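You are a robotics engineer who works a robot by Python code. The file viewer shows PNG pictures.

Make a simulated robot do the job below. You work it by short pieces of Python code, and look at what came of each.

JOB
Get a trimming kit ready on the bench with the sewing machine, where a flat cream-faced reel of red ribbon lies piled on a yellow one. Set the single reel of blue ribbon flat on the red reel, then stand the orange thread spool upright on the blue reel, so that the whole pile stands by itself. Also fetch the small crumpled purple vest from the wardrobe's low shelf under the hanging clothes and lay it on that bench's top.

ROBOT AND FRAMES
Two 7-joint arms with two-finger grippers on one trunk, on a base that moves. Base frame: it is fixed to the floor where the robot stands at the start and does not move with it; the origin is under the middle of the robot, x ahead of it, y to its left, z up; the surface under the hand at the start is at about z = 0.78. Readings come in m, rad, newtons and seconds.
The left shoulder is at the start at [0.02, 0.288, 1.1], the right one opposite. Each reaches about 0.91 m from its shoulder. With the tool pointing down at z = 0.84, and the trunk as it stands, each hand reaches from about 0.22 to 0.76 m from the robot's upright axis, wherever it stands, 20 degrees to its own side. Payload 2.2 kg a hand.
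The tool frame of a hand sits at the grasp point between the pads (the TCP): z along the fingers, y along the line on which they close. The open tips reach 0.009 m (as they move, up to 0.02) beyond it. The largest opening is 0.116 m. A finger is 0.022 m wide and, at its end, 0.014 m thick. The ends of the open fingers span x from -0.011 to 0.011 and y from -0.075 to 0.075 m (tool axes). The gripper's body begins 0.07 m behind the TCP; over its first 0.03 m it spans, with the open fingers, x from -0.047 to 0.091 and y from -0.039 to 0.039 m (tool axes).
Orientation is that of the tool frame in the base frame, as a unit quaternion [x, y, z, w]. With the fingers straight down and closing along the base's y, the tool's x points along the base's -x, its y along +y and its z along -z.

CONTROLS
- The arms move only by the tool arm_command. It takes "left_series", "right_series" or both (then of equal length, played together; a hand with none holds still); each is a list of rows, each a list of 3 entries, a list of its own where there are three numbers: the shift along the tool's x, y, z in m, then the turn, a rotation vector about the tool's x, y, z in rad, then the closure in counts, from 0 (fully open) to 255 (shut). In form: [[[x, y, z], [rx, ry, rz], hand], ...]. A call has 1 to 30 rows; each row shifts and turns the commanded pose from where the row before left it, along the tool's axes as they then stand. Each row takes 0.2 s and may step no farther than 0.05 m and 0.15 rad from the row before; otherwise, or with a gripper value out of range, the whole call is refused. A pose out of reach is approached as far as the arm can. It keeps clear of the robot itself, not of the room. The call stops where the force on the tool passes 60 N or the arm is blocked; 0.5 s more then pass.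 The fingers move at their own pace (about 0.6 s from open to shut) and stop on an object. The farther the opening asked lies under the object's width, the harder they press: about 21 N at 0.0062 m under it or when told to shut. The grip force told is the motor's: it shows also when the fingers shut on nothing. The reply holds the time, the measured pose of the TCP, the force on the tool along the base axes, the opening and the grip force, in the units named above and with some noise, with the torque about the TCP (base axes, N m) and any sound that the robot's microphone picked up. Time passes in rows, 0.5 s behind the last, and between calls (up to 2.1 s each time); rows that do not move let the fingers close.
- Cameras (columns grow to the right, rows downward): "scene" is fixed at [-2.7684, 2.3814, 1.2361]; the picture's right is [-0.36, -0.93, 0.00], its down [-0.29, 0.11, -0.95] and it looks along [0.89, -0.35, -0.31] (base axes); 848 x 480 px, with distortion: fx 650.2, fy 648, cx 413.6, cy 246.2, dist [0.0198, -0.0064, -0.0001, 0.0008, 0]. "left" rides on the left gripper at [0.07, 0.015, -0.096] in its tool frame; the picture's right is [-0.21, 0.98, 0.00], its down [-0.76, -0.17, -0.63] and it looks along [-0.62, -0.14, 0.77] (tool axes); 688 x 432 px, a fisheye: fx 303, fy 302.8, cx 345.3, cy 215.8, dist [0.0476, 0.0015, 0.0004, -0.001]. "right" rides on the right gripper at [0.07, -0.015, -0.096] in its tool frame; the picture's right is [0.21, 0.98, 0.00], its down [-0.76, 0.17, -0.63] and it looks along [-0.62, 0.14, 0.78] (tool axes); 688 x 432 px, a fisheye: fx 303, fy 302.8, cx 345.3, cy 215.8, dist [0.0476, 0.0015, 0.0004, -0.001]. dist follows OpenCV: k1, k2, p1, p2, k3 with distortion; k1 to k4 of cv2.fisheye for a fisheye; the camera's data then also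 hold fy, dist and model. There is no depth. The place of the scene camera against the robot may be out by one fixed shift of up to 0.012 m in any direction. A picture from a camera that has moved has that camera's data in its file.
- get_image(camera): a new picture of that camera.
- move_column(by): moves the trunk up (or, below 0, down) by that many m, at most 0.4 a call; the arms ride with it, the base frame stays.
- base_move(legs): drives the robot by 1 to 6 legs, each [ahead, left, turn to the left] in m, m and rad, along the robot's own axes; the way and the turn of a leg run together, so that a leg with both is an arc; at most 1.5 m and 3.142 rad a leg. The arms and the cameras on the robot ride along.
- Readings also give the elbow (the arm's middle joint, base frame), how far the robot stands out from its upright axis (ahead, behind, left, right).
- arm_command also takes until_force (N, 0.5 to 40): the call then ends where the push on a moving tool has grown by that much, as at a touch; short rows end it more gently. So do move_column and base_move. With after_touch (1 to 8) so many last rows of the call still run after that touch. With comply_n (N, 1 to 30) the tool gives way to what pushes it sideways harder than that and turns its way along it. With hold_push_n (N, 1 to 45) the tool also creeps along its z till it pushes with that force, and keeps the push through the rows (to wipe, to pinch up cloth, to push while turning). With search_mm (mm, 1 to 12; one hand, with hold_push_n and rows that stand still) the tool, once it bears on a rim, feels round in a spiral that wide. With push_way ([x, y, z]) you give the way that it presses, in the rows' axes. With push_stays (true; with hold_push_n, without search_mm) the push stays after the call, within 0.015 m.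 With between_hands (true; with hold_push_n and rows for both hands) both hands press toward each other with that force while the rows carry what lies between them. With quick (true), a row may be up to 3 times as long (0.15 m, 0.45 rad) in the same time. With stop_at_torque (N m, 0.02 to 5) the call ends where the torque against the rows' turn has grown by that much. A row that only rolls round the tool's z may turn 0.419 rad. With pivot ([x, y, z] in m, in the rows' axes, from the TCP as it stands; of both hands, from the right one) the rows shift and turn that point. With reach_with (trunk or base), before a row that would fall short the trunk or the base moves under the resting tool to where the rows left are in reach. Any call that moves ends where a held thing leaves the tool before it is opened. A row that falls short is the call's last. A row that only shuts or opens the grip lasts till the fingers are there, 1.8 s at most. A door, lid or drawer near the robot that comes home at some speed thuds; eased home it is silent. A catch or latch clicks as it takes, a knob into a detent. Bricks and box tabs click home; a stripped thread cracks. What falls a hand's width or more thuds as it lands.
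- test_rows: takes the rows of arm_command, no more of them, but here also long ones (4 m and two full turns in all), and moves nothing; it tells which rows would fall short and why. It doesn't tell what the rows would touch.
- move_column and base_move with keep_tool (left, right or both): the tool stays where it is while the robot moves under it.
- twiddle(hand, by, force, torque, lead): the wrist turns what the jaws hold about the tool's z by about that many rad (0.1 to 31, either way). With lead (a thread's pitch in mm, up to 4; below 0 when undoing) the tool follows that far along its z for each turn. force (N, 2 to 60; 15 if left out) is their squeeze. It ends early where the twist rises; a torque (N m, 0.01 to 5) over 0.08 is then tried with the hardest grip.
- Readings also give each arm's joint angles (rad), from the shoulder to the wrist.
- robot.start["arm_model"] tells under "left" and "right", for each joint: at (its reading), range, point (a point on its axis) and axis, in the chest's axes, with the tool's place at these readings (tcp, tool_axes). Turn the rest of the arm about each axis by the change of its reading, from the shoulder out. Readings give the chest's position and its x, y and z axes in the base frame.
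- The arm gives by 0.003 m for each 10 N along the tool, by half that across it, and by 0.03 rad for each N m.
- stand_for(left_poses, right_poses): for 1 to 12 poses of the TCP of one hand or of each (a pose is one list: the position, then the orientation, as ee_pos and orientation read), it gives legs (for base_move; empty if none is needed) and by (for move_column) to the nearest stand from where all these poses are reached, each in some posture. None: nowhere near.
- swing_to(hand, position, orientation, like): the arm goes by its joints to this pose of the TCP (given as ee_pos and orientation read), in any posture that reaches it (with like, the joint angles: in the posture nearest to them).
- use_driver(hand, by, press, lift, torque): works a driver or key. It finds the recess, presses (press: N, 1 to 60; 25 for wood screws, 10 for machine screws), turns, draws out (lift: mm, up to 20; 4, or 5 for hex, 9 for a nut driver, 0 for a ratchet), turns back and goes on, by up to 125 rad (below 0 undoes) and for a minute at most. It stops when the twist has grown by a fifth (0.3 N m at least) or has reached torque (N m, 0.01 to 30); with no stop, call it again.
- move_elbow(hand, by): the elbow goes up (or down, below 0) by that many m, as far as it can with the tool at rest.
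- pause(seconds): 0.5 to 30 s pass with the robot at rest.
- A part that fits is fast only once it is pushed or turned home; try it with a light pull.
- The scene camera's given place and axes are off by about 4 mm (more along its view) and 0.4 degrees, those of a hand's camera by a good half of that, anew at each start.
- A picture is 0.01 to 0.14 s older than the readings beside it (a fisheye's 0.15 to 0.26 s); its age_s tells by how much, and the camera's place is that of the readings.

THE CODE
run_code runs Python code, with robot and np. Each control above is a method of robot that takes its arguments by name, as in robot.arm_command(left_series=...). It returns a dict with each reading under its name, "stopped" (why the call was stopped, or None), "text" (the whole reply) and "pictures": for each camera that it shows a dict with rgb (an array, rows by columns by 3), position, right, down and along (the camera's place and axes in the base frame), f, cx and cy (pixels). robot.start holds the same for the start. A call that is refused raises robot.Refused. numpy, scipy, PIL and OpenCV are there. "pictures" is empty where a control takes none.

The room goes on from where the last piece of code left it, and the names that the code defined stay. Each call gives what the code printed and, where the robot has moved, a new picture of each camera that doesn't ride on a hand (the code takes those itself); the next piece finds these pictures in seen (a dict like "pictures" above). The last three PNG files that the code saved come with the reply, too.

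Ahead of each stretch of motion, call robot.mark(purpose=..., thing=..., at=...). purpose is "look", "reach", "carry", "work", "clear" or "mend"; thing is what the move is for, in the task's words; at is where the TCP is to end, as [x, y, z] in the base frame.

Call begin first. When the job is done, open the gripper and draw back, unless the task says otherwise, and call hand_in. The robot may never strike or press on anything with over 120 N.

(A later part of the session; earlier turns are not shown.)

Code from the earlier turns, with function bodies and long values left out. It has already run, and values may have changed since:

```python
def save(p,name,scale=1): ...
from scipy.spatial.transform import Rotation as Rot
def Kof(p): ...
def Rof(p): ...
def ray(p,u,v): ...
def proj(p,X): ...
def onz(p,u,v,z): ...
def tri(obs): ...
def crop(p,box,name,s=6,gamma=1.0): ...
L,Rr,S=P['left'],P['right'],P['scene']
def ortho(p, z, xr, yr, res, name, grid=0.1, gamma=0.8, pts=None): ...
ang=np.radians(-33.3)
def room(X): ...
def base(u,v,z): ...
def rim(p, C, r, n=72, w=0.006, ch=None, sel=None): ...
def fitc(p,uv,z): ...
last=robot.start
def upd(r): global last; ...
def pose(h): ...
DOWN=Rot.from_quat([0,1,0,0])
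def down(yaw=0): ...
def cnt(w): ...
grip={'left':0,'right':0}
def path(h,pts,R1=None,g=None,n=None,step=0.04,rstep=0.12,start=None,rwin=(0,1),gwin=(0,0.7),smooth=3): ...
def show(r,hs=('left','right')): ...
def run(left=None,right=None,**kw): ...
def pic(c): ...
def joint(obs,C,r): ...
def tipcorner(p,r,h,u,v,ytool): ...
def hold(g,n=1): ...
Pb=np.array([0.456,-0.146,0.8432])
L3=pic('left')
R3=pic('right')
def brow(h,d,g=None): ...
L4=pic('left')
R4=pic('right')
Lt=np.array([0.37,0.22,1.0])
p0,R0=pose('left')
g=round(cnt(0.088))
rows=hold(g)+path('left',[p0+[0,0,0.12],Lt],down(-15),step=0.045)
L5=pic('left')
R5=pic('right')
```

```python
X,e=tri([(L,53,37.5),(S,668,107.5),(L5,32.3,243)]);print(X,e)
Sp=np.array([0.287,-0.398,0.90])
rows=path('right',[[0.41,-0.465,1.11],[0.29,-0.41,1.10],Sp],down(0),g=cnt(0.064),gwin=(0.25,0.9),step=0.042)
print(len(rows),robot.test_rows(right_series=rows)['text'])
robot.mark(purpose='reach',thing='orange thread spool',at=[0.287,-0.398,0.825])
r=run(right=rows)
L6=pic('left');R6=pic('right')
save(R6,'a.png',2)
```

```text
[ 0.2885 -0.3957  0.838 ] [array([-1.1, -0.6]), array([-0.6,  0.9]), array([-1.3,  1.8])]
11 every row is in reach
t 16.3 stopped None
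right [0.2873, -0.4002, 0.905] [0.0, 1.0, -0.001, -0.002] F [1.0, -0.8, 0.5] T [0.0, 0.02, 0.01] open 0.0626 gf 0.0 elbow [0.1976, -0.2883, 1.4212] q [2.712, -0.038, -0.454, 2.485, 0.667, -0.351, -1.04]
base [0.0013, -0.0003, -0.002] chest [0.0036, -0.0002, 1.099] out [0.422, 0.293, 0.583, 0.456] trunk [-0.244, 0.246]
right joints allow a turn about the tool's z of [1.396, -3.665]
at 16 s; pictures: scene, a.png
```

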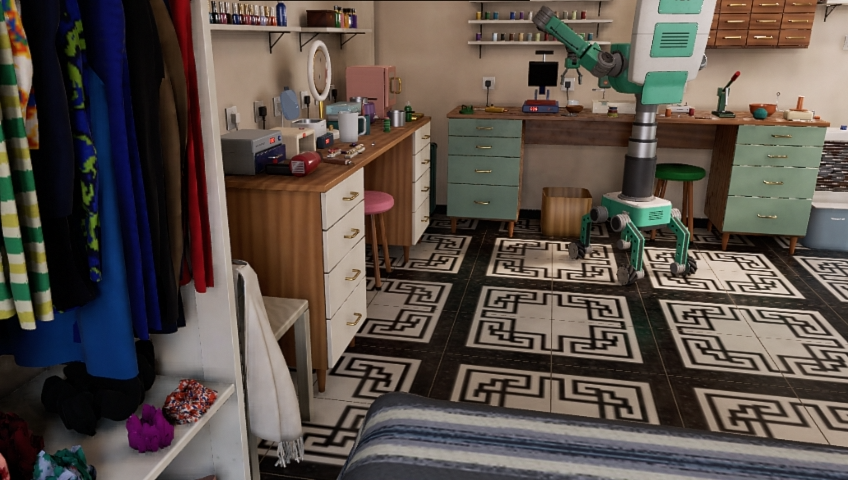

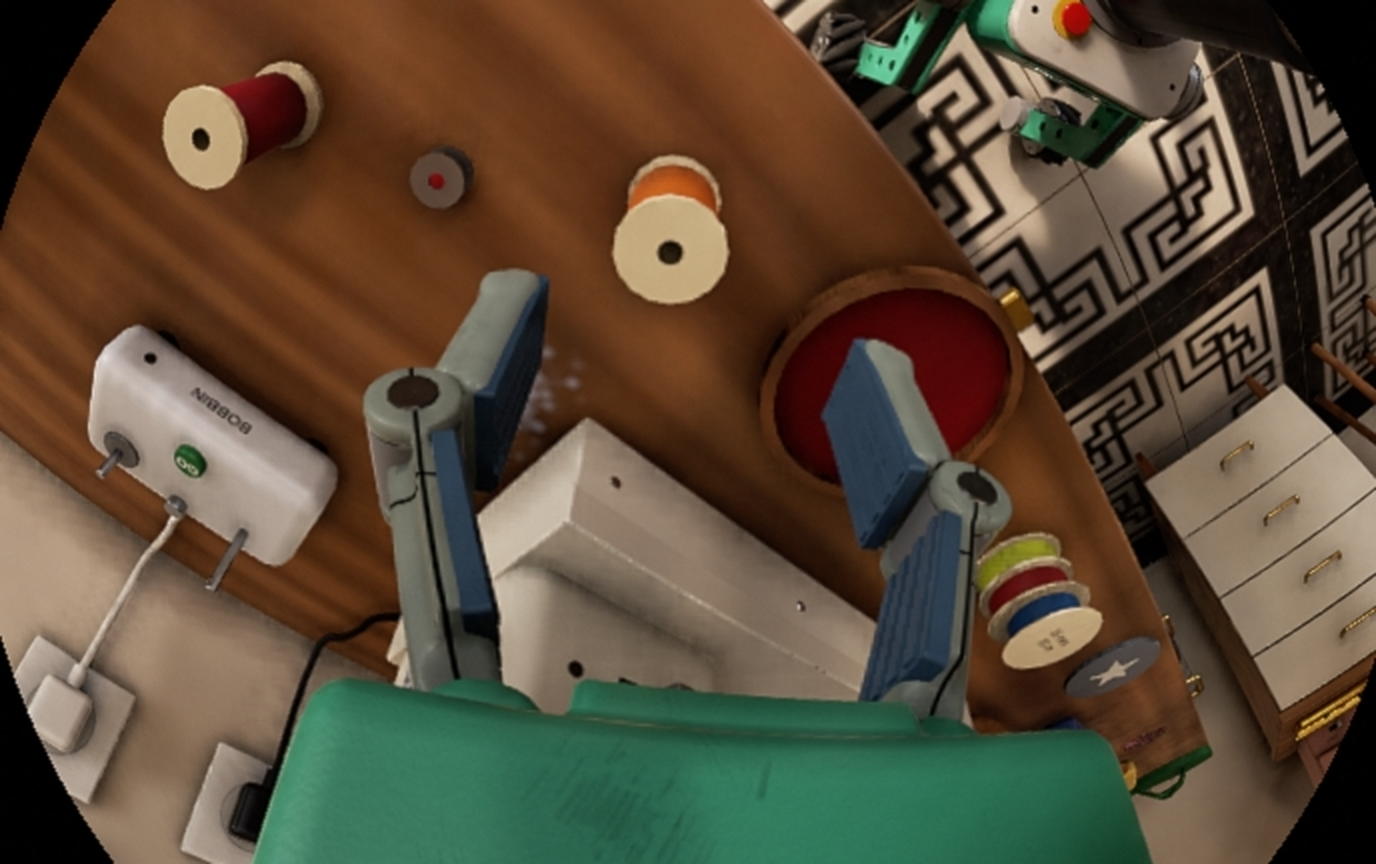

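```python
X,e=tri([(L,53,37.5),(R6,335.3,126),(L5,32.3,243)]);print(X,e)
for z in (0.834,0.838,0.842):
    C=onz(R6,335.3,126,z); uv=rim(R6,C,0.0165,w=0.003,ch=lambda g:g[...,2]); print(z,C,fitc(R6,uv,z))
C=onz(R6,335.3,126,0.838)
uv=rim(R6,[C[0],C[1],0.785],0.0165,w=0.004,ch=lambda g:g[...,2],sel=lambda a:abs(a-np.pi-0.2)<1.3);print(fitc(R6,uv,0.785))
print(tipcorner(R6,last,'right',428,170,0.0626/2+0.0015),tipcorner(R6,last,'right',411.5,206,0.0626/2+0.0015),tipcorner(R6,last,'right',274.5,140,-0.0626/2-0.0015))
crop(R6,(260,50,440,220),'a.png',5)
```

```text
[ 0.2868 -0.4047  0.8287] [array([-0.3, -0.1]), array([-0.9,  2.6]), array([-0.1, -0.8])]
0.834 [ 0.2829 -0.4048  0.834 ] (array([ 0.2825, -0.4052,  0.017 ]), np.float64(0.00016274709290176048), 72)
0.838 [ 0.2813 -0.405   0.838 ] (array([ 0.2809, -0.4054,  0.0166]), np.float64(0.00016678469119029218), 72)
0.842 [ 0.2797 -0.4052  0.842 ] (array([ 0.2793, -0.4056,  0.0162]), np.float64(0.00016477603236073578), 72)
(array([ 0.282 , -0.4056,  0.0164]), np.float64(9.726642608637662e-05), 30)
[0.0189 0.0328 0.0104] [-0.0009  0.0328  0.0114] [ 0.0078 -0.0328  0.0323]
at 16 s; pictures: a.png
```

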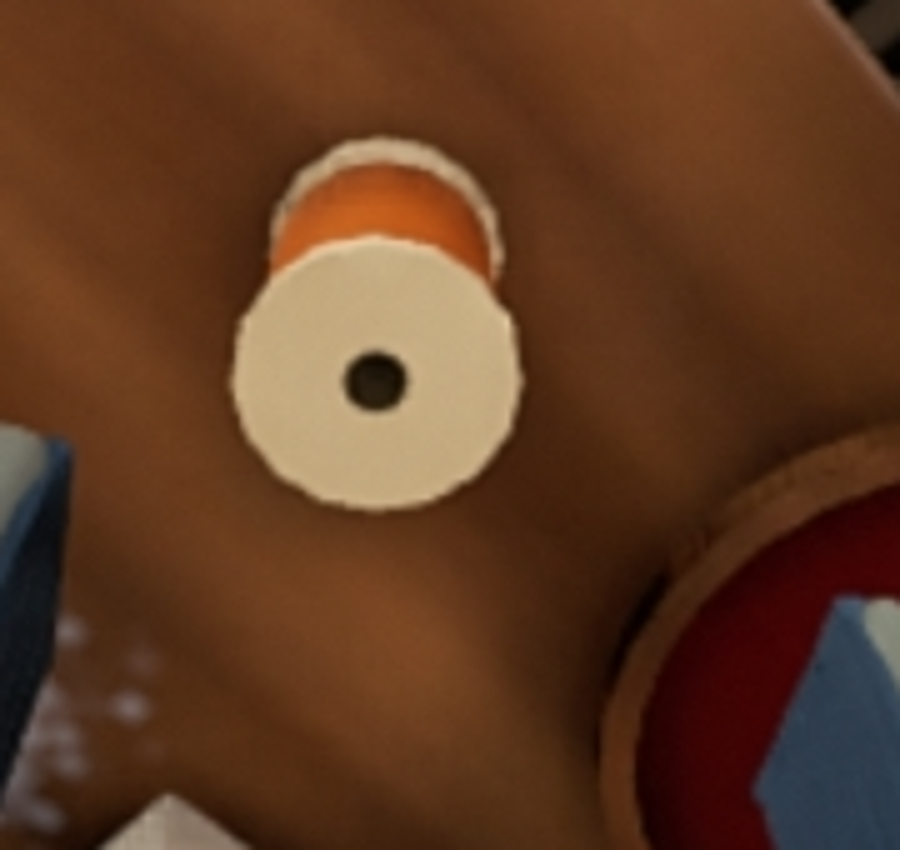

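```python
Gs=np.array([0.2858,-0.4062,0.824])
robot.mark(purpose='reach',thing='orange thread spool',at=Gs.tolist())
st=(np.array([0.287,-0.3985,0.905]),down(0))
r=run(right=path('right',[[0.286,-0.406,0.87],Gs],down(0),n=4,start=st)+hold(cnt(0.0265)))
L7=pic('left');R7=pic('right')
save(R7,'a.png',2);crop(L7,(0,180,200,330),'b.png',5,0.8)
```

```text
t 18.4 stopped None
right [0.285, -0.4069, 0.8192] [0.0, 1.0, -0.002, 0.002] F [-0.2, -0.3, -0.4] T [0.02, 0.0, -0.01] open 0.0291 gf 8.4 elbow [0.2486, -0.3925, 1.3642] q [2.506, 0.258, -0.333, 2.457, 0.674, 0.003, -1.091]
base [0.0012, -0.0003, -0.002] chest [0.0037, -0.0005, 1.0989] out [0.422, 0.293, 0.583, 0.464] trunk [-0.244, 0.246]
right joints allow a turn about the tool's z of [6.283, -5.411]
at 18 s; pictures: scene, a.png, b.png
```

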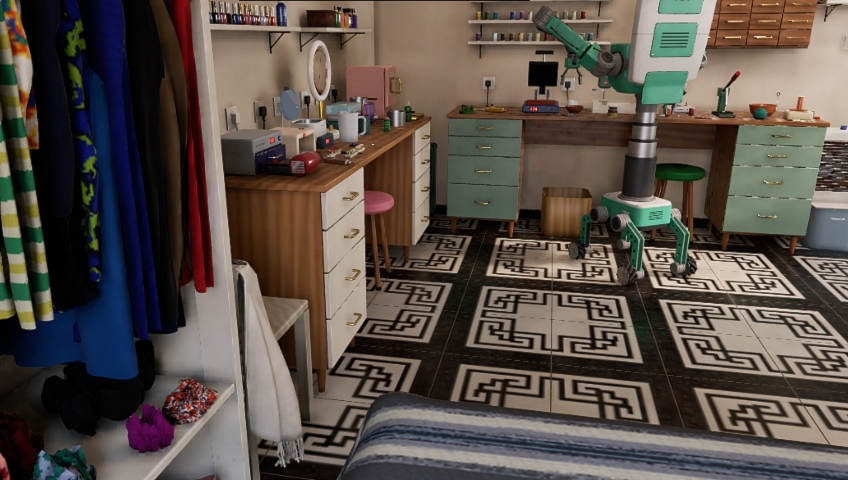

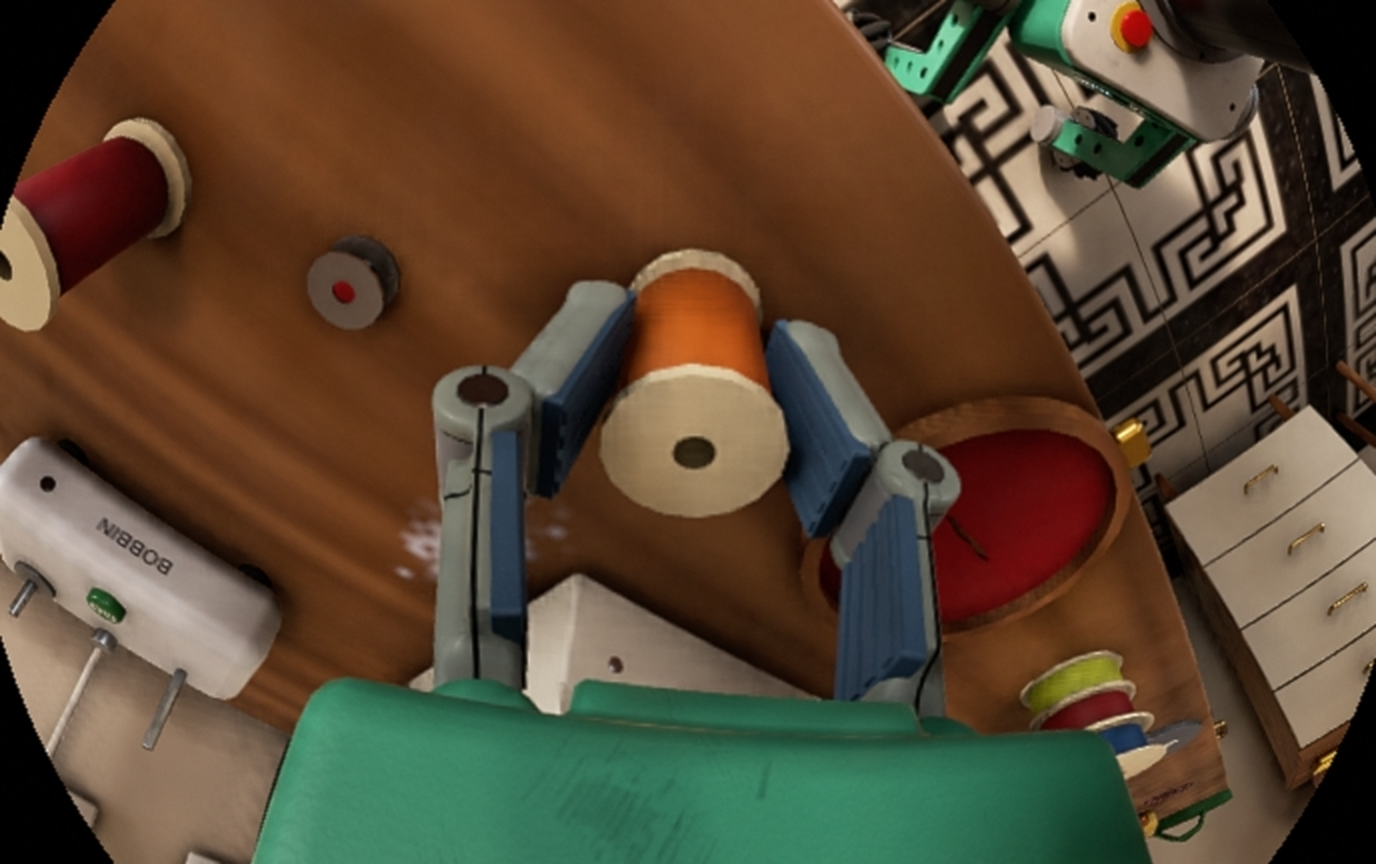

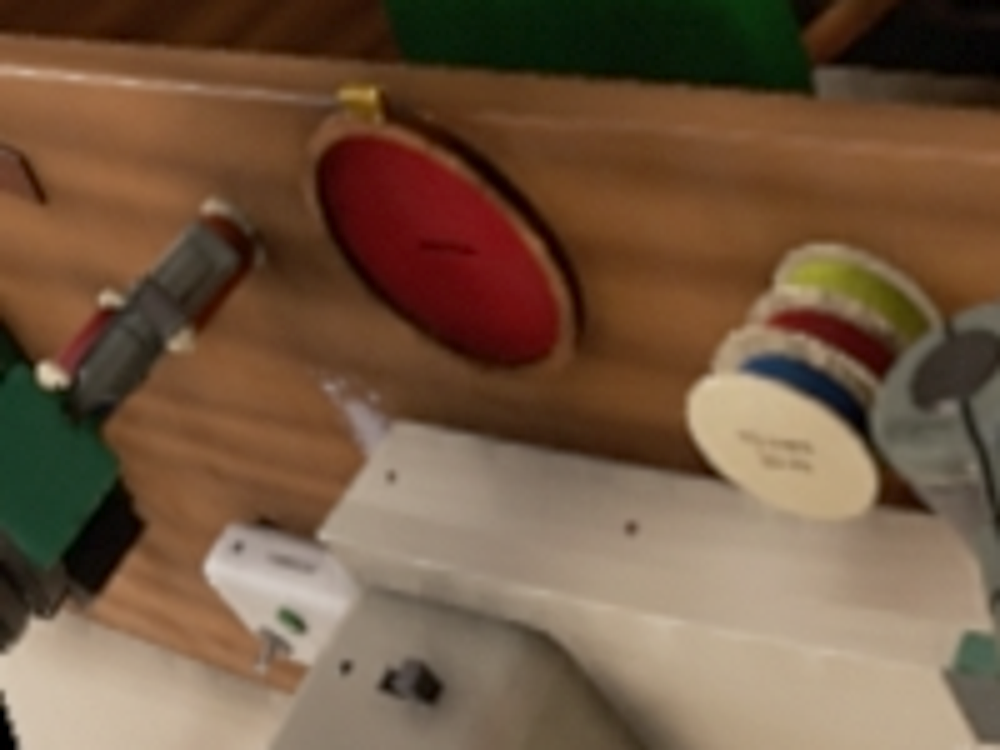

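```python
Ps=np.array([0.4535,-0.143,0.8777])
st=(np.array([0.2858,-0.4062,0.819]),down(0))
rows=path('right',[[0.2858,-0.4062,0.915],[0.40,-0.21,0.925],Ps+[0,0,0.04],Ps+[0,0,0.011]],down(0),start=st,step=0.04)
print(len(rows),robot.test_rows(right_series=rows)['text'])
robot.mark(purpose='carry',thing='orange thread spool',at=Ps.tolist())
r=run(right=rows)
L8=pic('left');R8=pic('right')
save(R8,'a.png',2);crop(L8,(60,200,260,350),'b.png',5,0.8)
```

```text
13 every row is in reach
t 22.2 stopped None
right [0.4536, -0.1419, 0.8908] [0.001, 1.0, -0.001, 0.0] F [-0.4, -0.3, -0.5] T [0.02, 0.02, 0.04] open 0.0291 gf 12.6 elbow [0.2474, -0.1892, 1.3684] q [2.522, -0.255, 0.222, 1.918, 0.131, -0.564, 0.218]
base [0.0013, -0.0003, -0.002] chest [0.0039, 0.0016, 1.1002] out [0.507, 0.292, 0.585, 0.357] trunk [-0.244, 0.246]
right joints allow a turn about the tool's z of [0.175, -4.189]
at 22 s; pictures: scene, a.png, b.png
```

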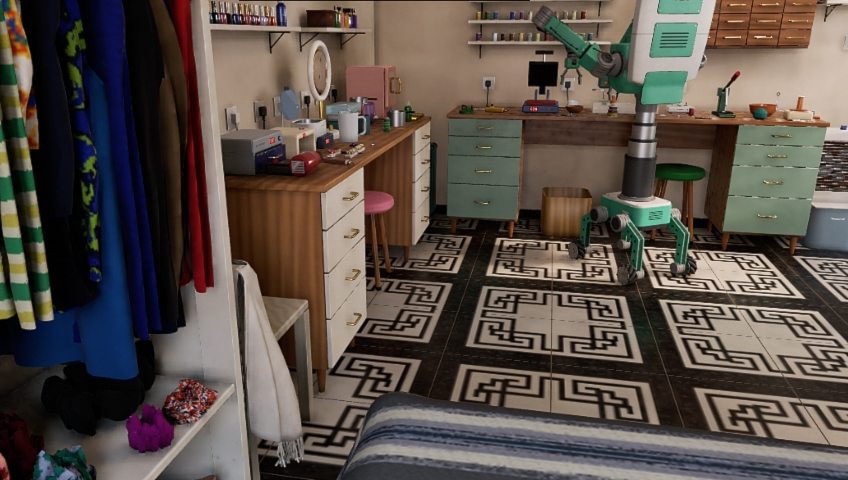

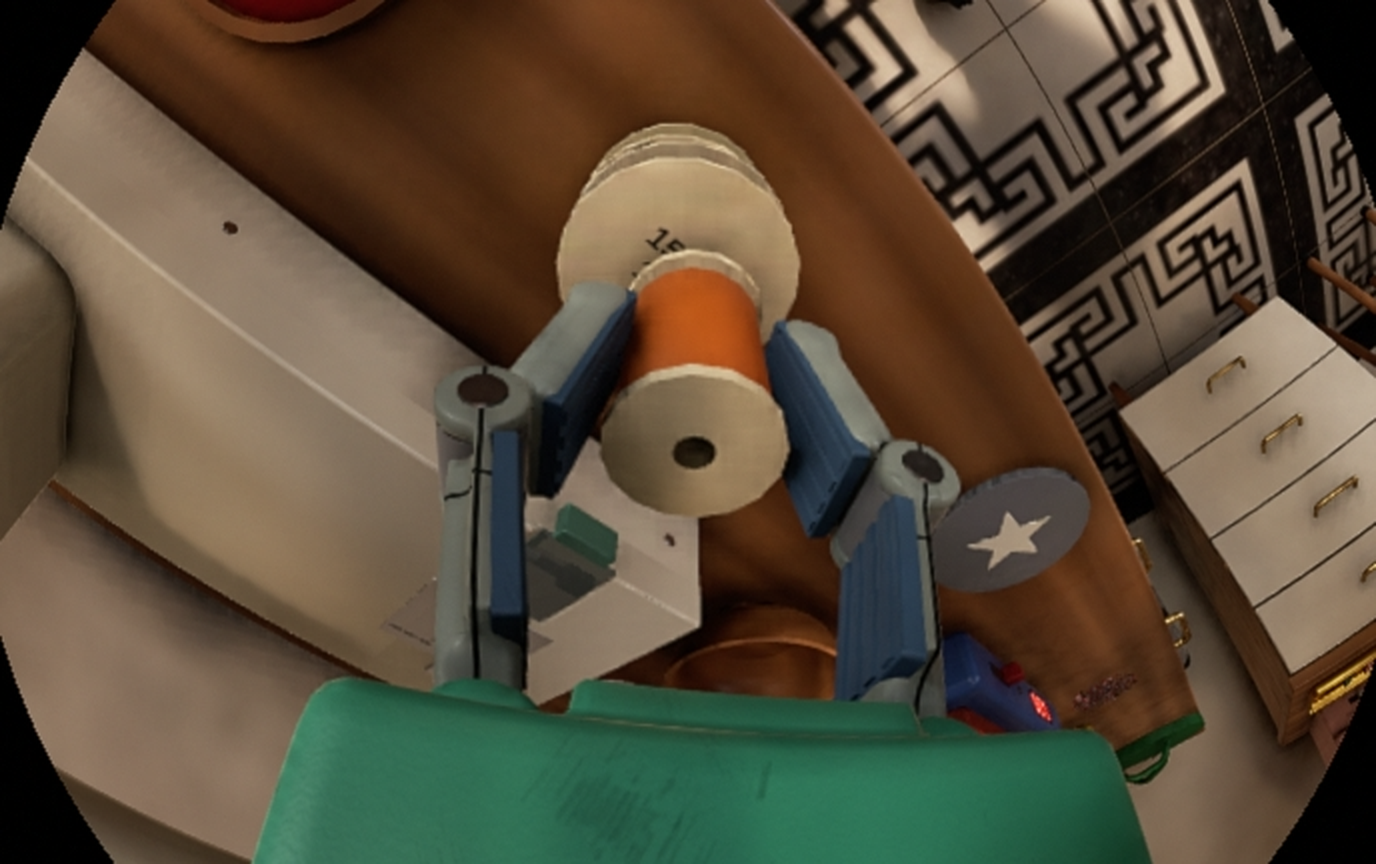

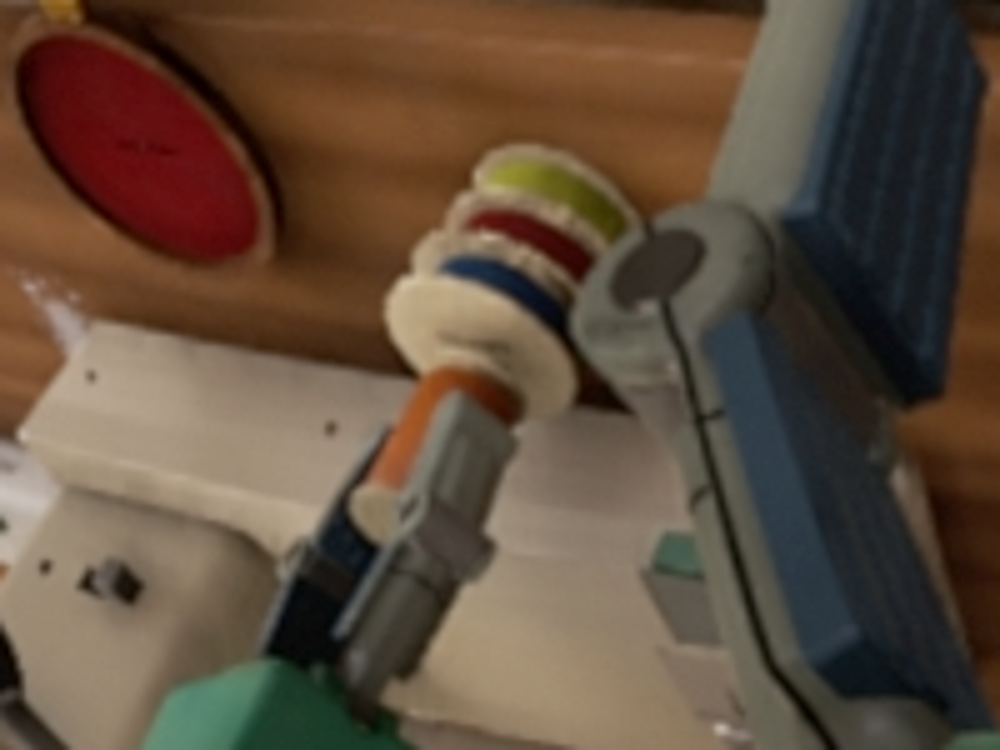

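```python
uv=rim(R8,[0.449,-0.143,0.8405],0.032,w=0.004,sel=lambda a:0.85<abs(a-np.pi-0.2)<1.6);print('blue',fitc(R8,uv,0.8405))
W=np.array([onz(R8,u,v,0.8405) for u,v in [(279,132),(400,132),(339,78.5),(296,96),(384,96),(389,158)]]);print(fitc(R8,[(279,132),(400,132),(339,78.5),(296,96),(384,96),(391,156)],0.8405))
zt=0.837+0.8908-0.8192
C=onz(R8,346.7,226,zt);print('spool',C,fitc(R8,rim(R8,C,0.0165,w=0.002,ch=lambda g:g[...,2]),zt))
```

```text
blue (array([ 0.4487, -0.1452,  0.0321]), np.float64(0.00011045425481080728), 17)
(array([ 0.4489, -0.1446,  0.032 ]), np.float64(0.00016460797469319485), 6)
spool [ 0.45   -0.1406  0.9086] (array([ 0.4493, -0.1411,  0.017 ]), np.float64(0.00031997500114137184), 72)
at 22 s; pictures: none, as the robot has not moved
```

```python
rows=[brow('right',[0,-0.002,-0.003]),brow('right',[0,-0.001,-0.004])]+[brow('right',[0,0,-0.0015]) for i in range(7)]
r=run(right=rows,until_force=2.0)
L9=pic('left');R9=pic('right')
save(R9,'a.png',2);crop(L9,(60,200,260,350),'b.png',5,0.8)
```

```text
t 24.3 stopped stopped in row 8 (right hand): the force on the tool changed by as much as was asked; the commanded pose now lies on the row's line, as far along as the tool got
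right [0.4532, -0.1446, 0.8795] [0.001, 1.0, -0.001, 0.001] F [0.1, -0.1, 1.4] T [-0.01, -0.02, 0.01] open 0.0291 gf 12.1 elbow [0.2536, -0.1902, 1.3601] q [2.494, -0.255, 0.215, 1.923, 0.129, -0.531, 0.215]
base [0.0012, -0.0003, -0.002] chest [0.0037, 0.0017, 1.1002] out [0.506, 0.292, 0.585, 0.357] trunk [-0.244, 0.246]
right joints allow a turn about the tool's z of [0.175, -4.189]
stopped in row 8 (right hand) the force on the tool changed by as much as was asked; the commanded pose now lies on the row's line, as far along as the tool got
at 24 s; pictures: scene, a.png, b.png
```

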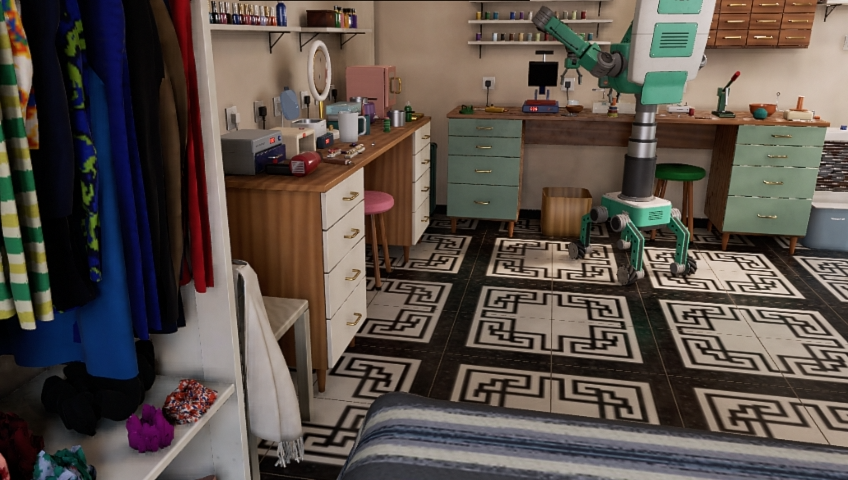

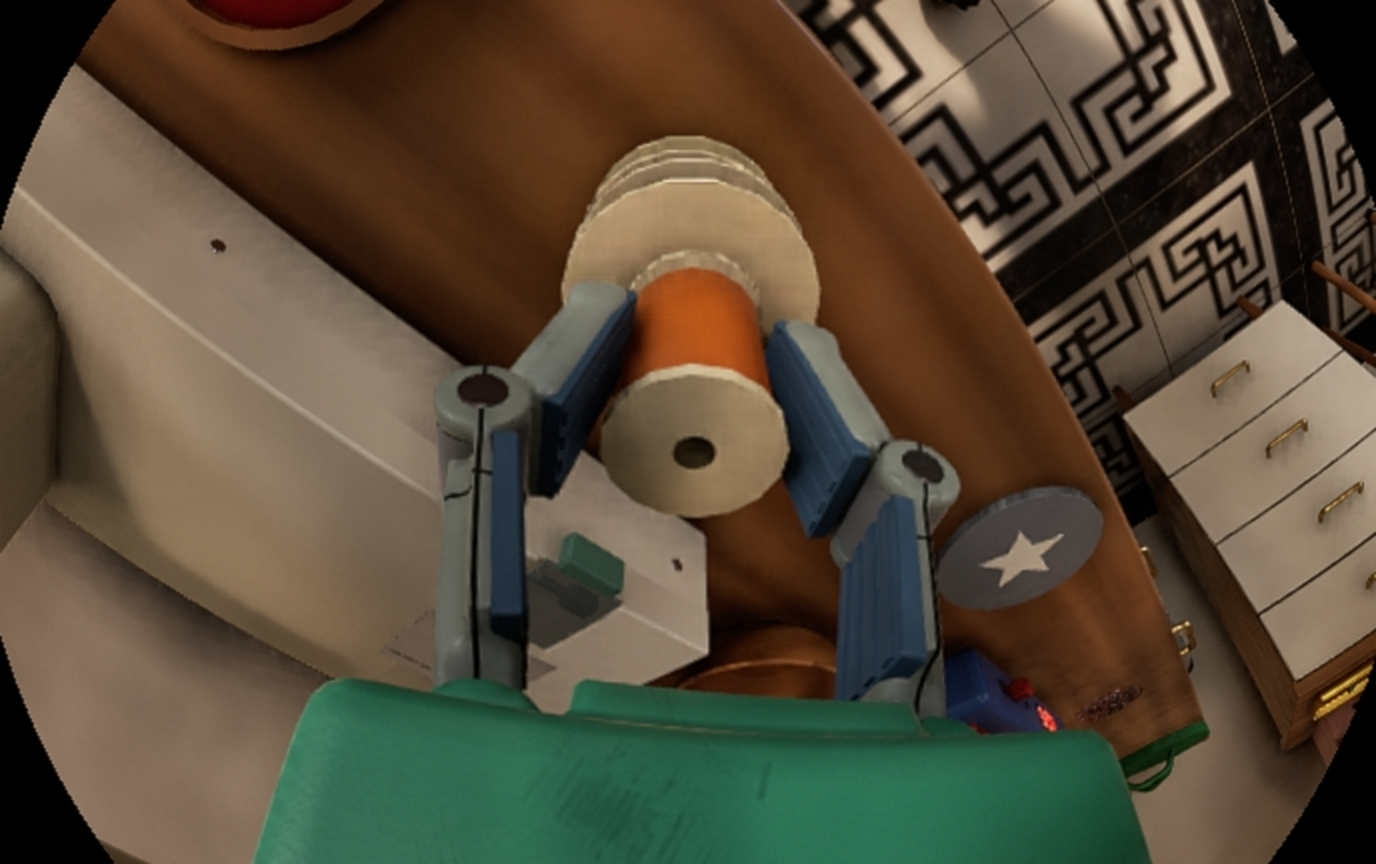

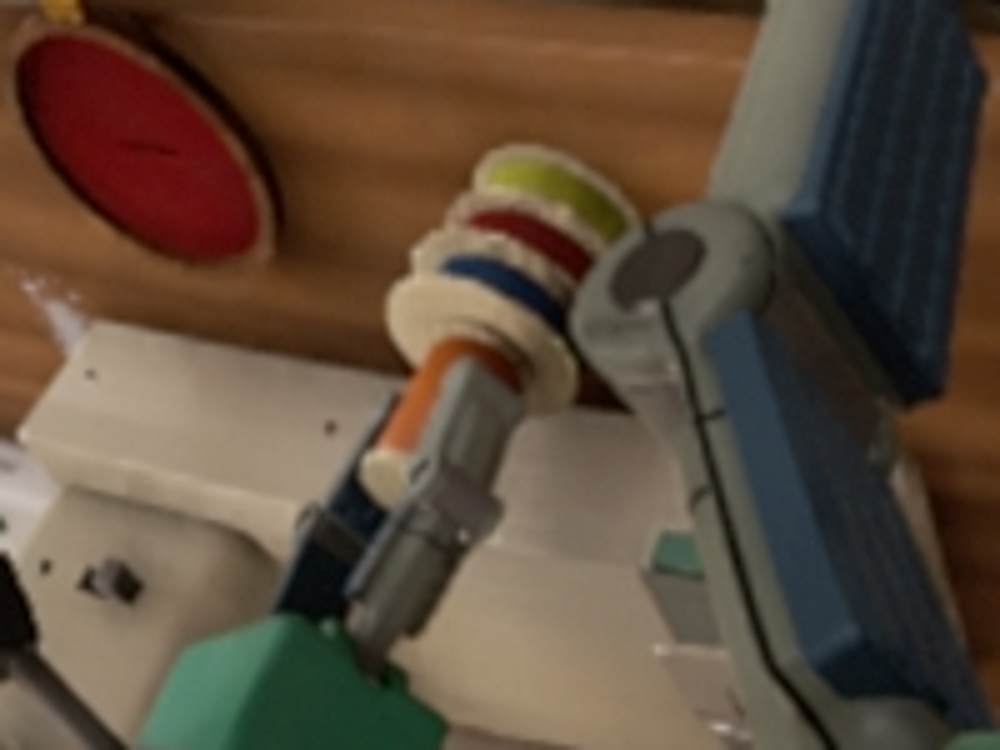

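```python
Rt=np.array([0.35,-0.22,1.07])
p0,R0=pose('right')
g=round(cnt(0.07)); grip['right']=g
rows=hold(g)+path('right',[p0+[0,0,0.08],p0+[0,0,0.13],Rt],down(0),step=0.04)
print(len(rows),robot.test_rows(right_series=rows)['text'])
robot.mark(purpose='clear',thing='orange thread spool',at=Rt.tolist())
r=run(right=rows)
L10=pic('left');R10=pic('right');S10=pic('scene')
save(R10,'a.png',2);crop(L10,(60,200,260,350),'b.png',5,0.8);crop(S10,(0,200,440,480),'c.png',4,0.65)
```

```text
10 every row is in reach
t 27.3 stopped None
right [0.35, -0.2205, 1.0686] [0.001, 1.0, 0.001, 0.0] F [1.5, -0.8, -0.4] T [0.0, 0.02, 0.02] open 0.0685 gf 0.1 elbow [0.1089, -0.4003, 1.4383] q [2.964, 0.349, 0.457, 2.182, -0.468, -0.998, 0.691]
base [0.0012, -0.0001, -0.002] chest [0.0031, -0.0006, 1.0992] out [0.422, 0.293, 0.583, 0.474] trunk [-0.244, 0.246]
right joints allow a turn about the tool's z of [2.269, -4.363]
at 27 s; pictures: scene, a.png, b.png, c.png
```

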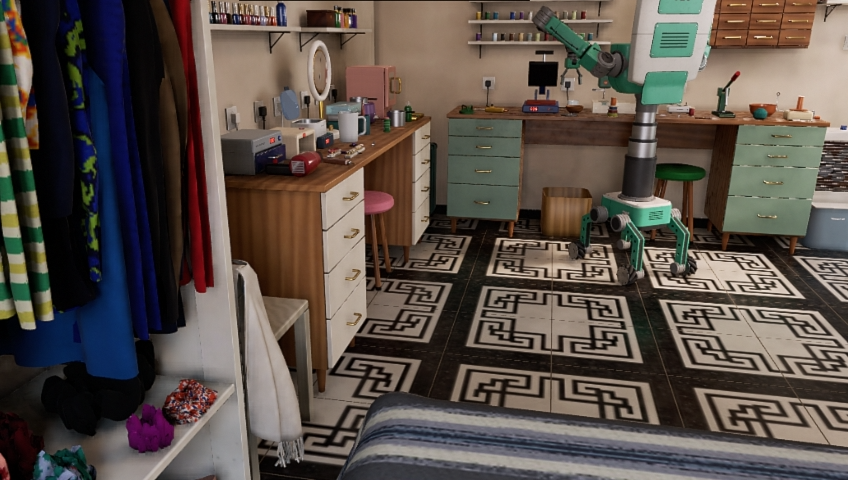

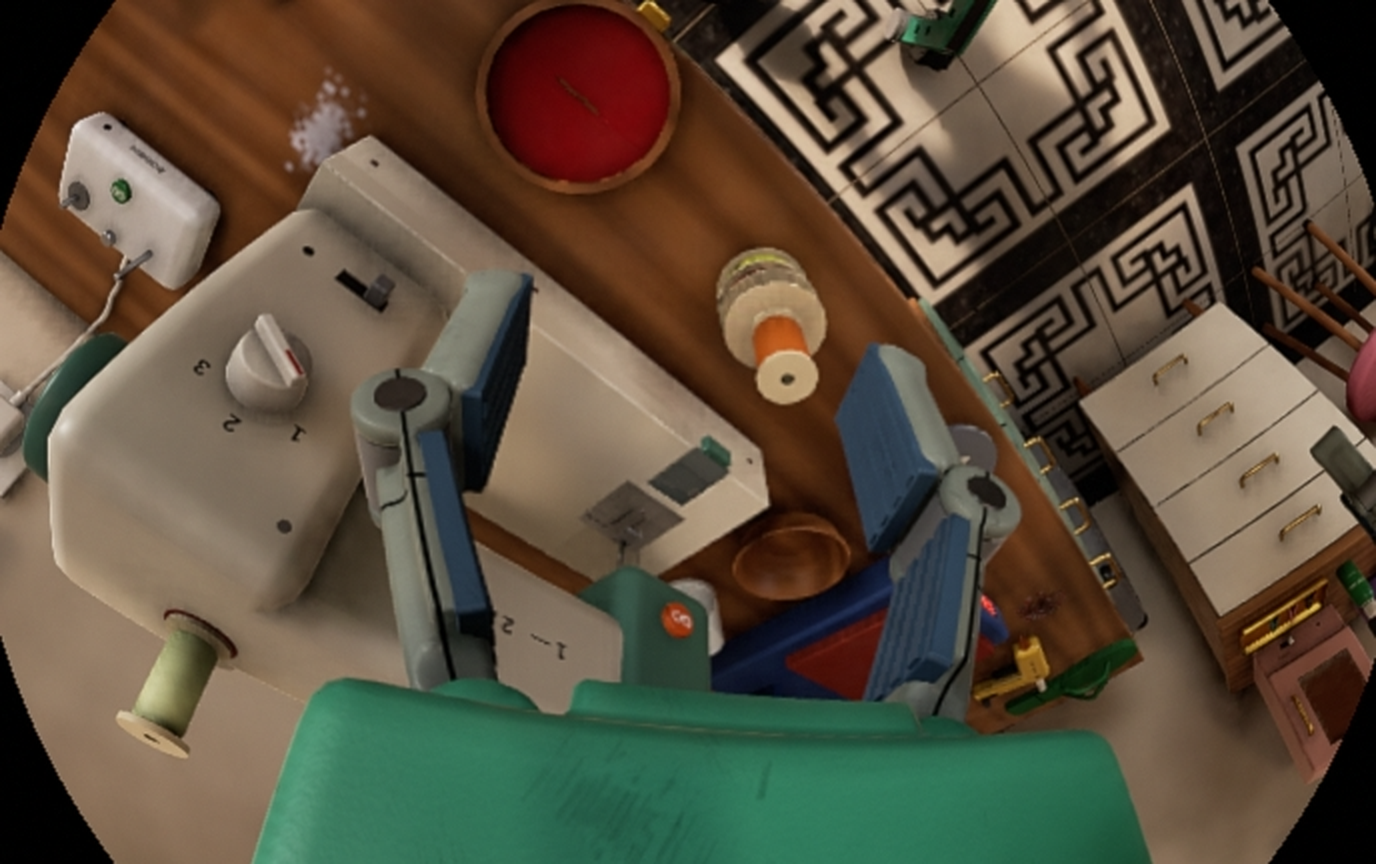

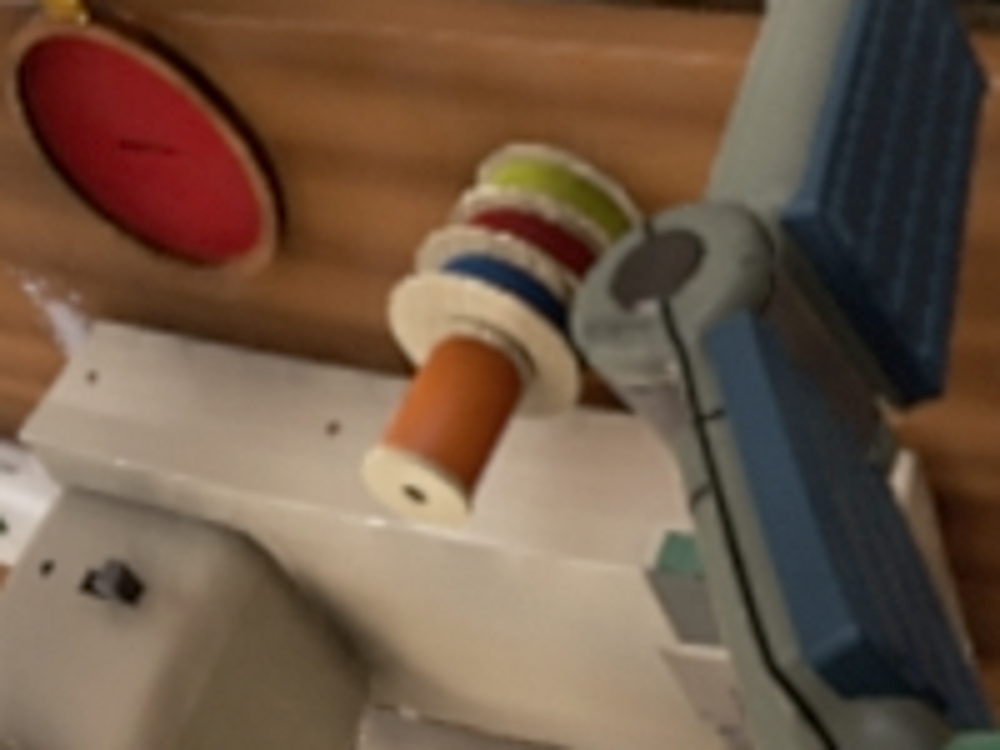

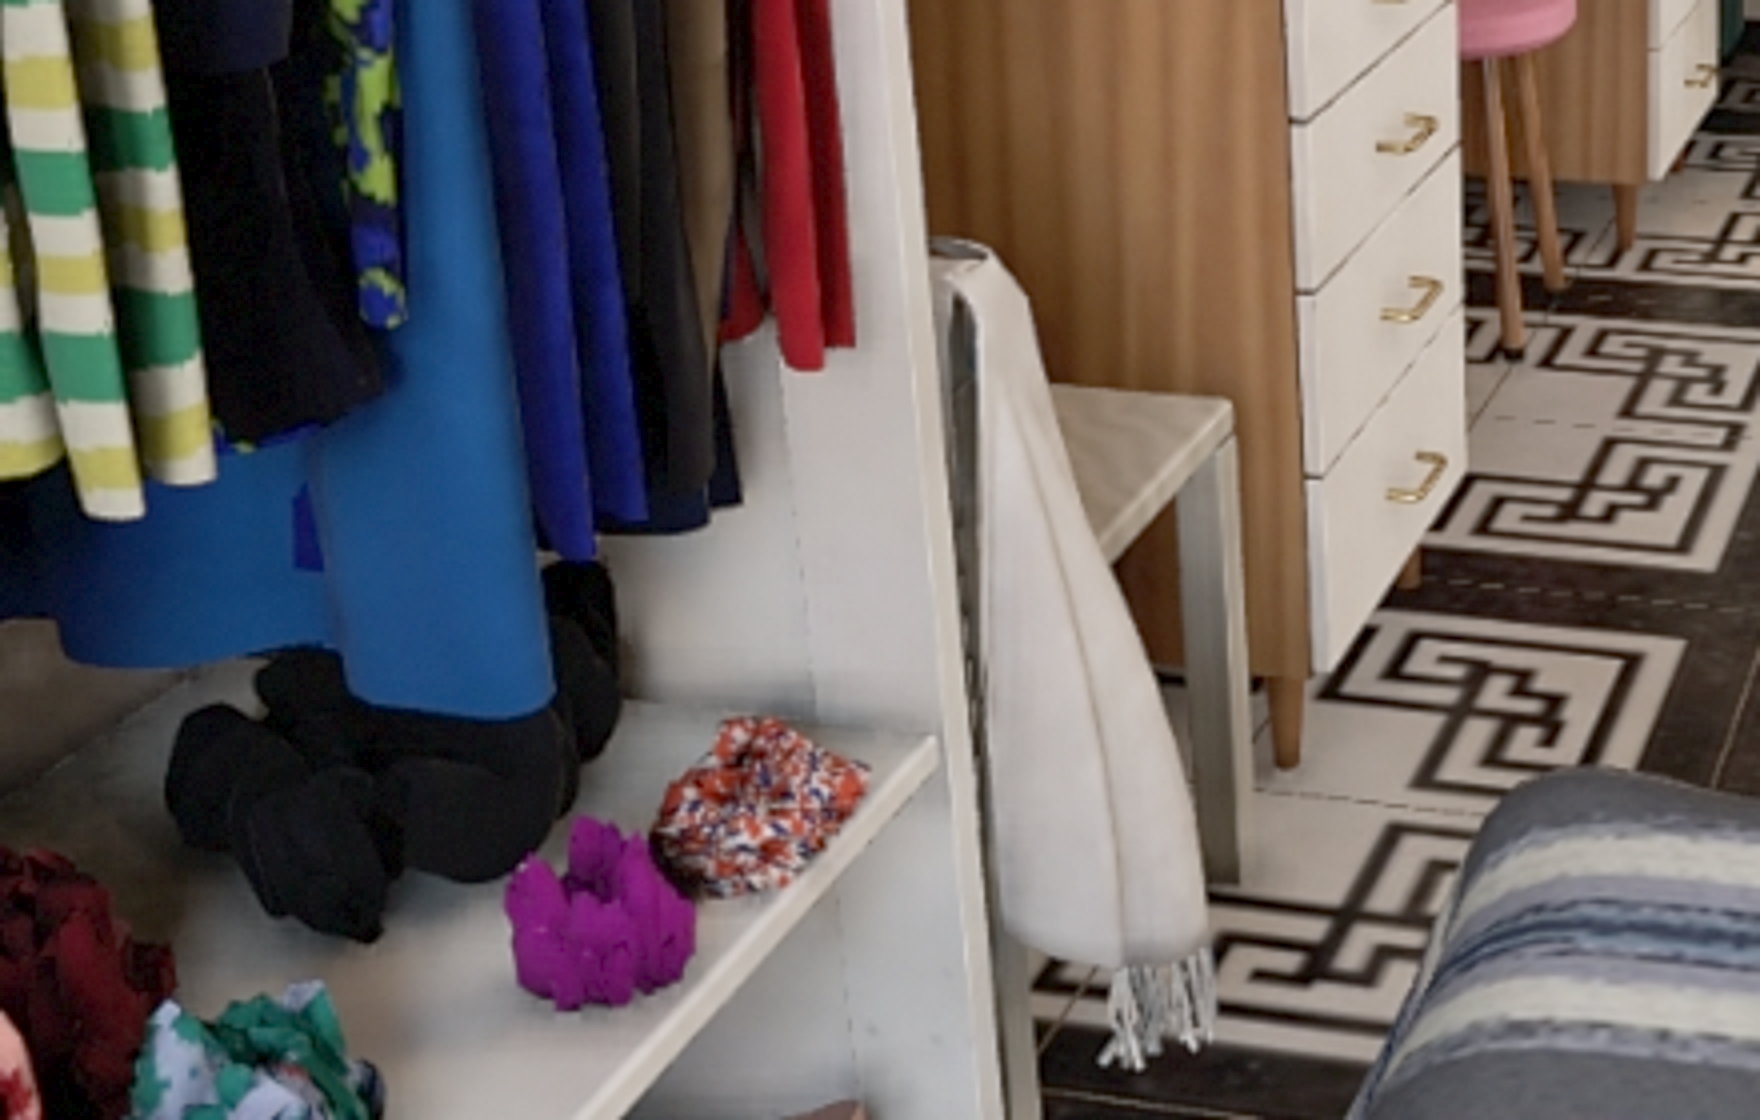

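```python
for nm,uv in dict(deskleg=(321.5,391.5),chairleg=(306,420),stool=(378,288),panel_low=(255,479)).items(): print(nm,room(onz(S,*uv,0)))
for z in (0.35,0.4,0.45,0.5,0.55):
    print(z,'shelf corner',room(onz(S,234,384,z)),'edge',room(onz(S,144,479,z)),'vest',room(onz(S,151,432,z+0.03)),'bed',room(onz(S,385,395,z)),room(onz(S,845,447,z)))
print('seat',room(onz(S,307.5,300,0.45)))
def tool(yaw,pitch): # heading in base (deg), pitch forward from straight down
    return Rot.from_euler('z',yaw,degrees=True)*Rot.from_euler('y',-pitch,degrees=True)*DOWN
print(tool(0,45).apply([0,0,1]))
for pitch in (30,45,60):
  for d in (0.5,0.6,0.7):
    p0,R0=pose('left'); T=np.array([d,0.25,0.46+0.24]); R1=tool(0,pitch)
    rows=path('left',[T],R1)
    print(pitch,d,robot.test_rows(left_series=rows)['text'])
```

```text
deskleg [-1.636   1.2351  0.    ]
chairleg [-1.8232  1.2233  0.    ]
stool [-0.5957  1.2994  0.    ]
panel_low [-2.1448  1.258   0.    ]
0.35 shelf corner [-2.2093  1.2607  0.35  ] edge [-2.6099  1.2629  0.35  ] vest [-2.4933  1.3184  0.38  ] bed [-2.1808  0.8515  0.35  ] [-2.1779 -0.2173  0.35  ]
0.4 shelf corner [-2.289   1.2162  0.4   ] edge [-2.667   1.2181  0.4   ] vest [-2.5592  1.2688  0.43  ] bed [-2.262  0.83   0.4  ] [-2.2593 -0.1785  0.4   ]
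0.45 shelf corner [-2.3686  1.1716  0.45  ] edge [-2.7241  1.1734  0.45  ] vest [-2.6251  1.2193  0.48  ] bed [-2.3433  0.8085  0.45  ] [-2.3408 -0.1397  0.45  ]
0.5 shelf corner [-2.4483  1.127   0.5   ] edge [-2.7811  1.1287  0.5   ] vest [-2.691   1.1698  0.53  ] bed [-2.4246  0.787   0.5   ] [-2.4222 -0.1009  0.5   ]
0.55 shelf corner [-2.528   1.0824  0.55  ] edge [-2.8382  1.084   0.55  ] vest [-2.7568  1.1203  0.58  ] bed [-2.5059  0.7655  0.55  ] [-2.5037 -0.0621  0.55  ]
seat [-1.8421  1.1874  0.45  ]
[ 0.7071  0.     -0.7071]
30 0.5 every row is in reach
30 0.6 every row is in reach
30 0.7 every row is in reach
45 0.5 every row is in reach
45 0.6 every row is in reach
45 0.7 every row is in reach
60 0.5 every row is in reach
60 0.6 every row is in reach
60 0.7 every row is in reach
at 27 s; pictures: scene
```

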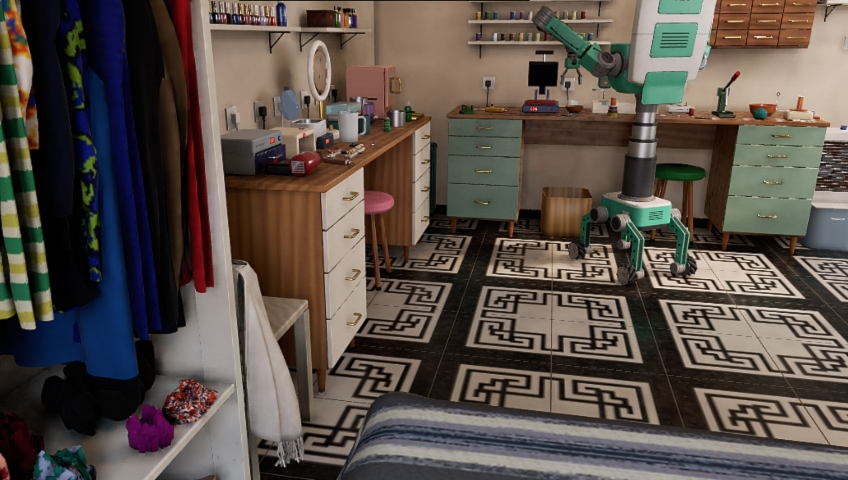

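```python
def rpose():
    x,y,h=last['robot x, y, heading']; q=room([x,y,0]); return np.array([q[0],q[1],np.degrees(h-ang)])
def leg(a,b):
    th=np.radians((b[2]-a[2]+180)%360-180); d=np.array(b[:2])-np.array(a[:2]); h=np.radians(a[2])+th/2
    k=1 if abs(th)<1e-6 else (th/2)/np.sin(th/2)
    return [float(k*(d[0]*np.cos(h)+d[1]*np.sin(h))),float(k*(-d[0]*np.sin(h)+d[1]*np.cos(h))),float(th)]
robot.mark(purpose='reach',thing='purple vest',at=base(-2.58,1.25,0.45).tolist())
A=[-0.75,0.2,82]
r=upd(robot.base_move(legs=[leg(rpose(),A)])); print(r['stopped'],rpose(),r['t'])
if r['stopped'] is None and np.linalg.norm(rpose()[:2]-A[:2])<0.1:
    r=upd(robot.base_move(legs=[leg(rpose(),[-1.6,0.45,130])])); print(rpose())
show(r)
L11=pic('left');R11=pic('right');S11=pic('scene')
save(L11,'a.png',2);save(R11,'b.png',2)
```

```text
None [-0.7533  0.201  82.5744] 31.8
[ -1.5917   0.4536 130.3591]
t 36.7 stopped None
left [-1.3427, 1.5914, 0.9936] [-0.656, 0.755, -0.004, 0.003] F [-0.4, -0.2, 0.2] T [-0.01, 0.01, 0.02] open 0.0867 gf 0.3 elbow [-1.6045, 1.41, 1.3194] q [2.457, 0.686, 0.873, 2.215, -1.044, -1.168, 0.918]
right [-0.9033, 1.6263, 1.0688] [0.749, -0.662, -0.001, 0.001] F [-0.7, 0.3, 0.0] T [0.02, 0.02, -0.01] open 0.0685 gf 0.1 elbow [-0.6958, 1.4066, 1.436] q [2.965, 0.353, 0.452, 2.185, -0.469, -0.997, 0.688]
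base [-1.0813, 1.253, 1.694] chest [-1.0823, 1.2531, 1.1004] out [0.421, 0.297, 0.582, 0.475] trunk [-0.244, 0.246]
cut short leg 1
at 37 s; pictures: scene, a.png, b.png
```

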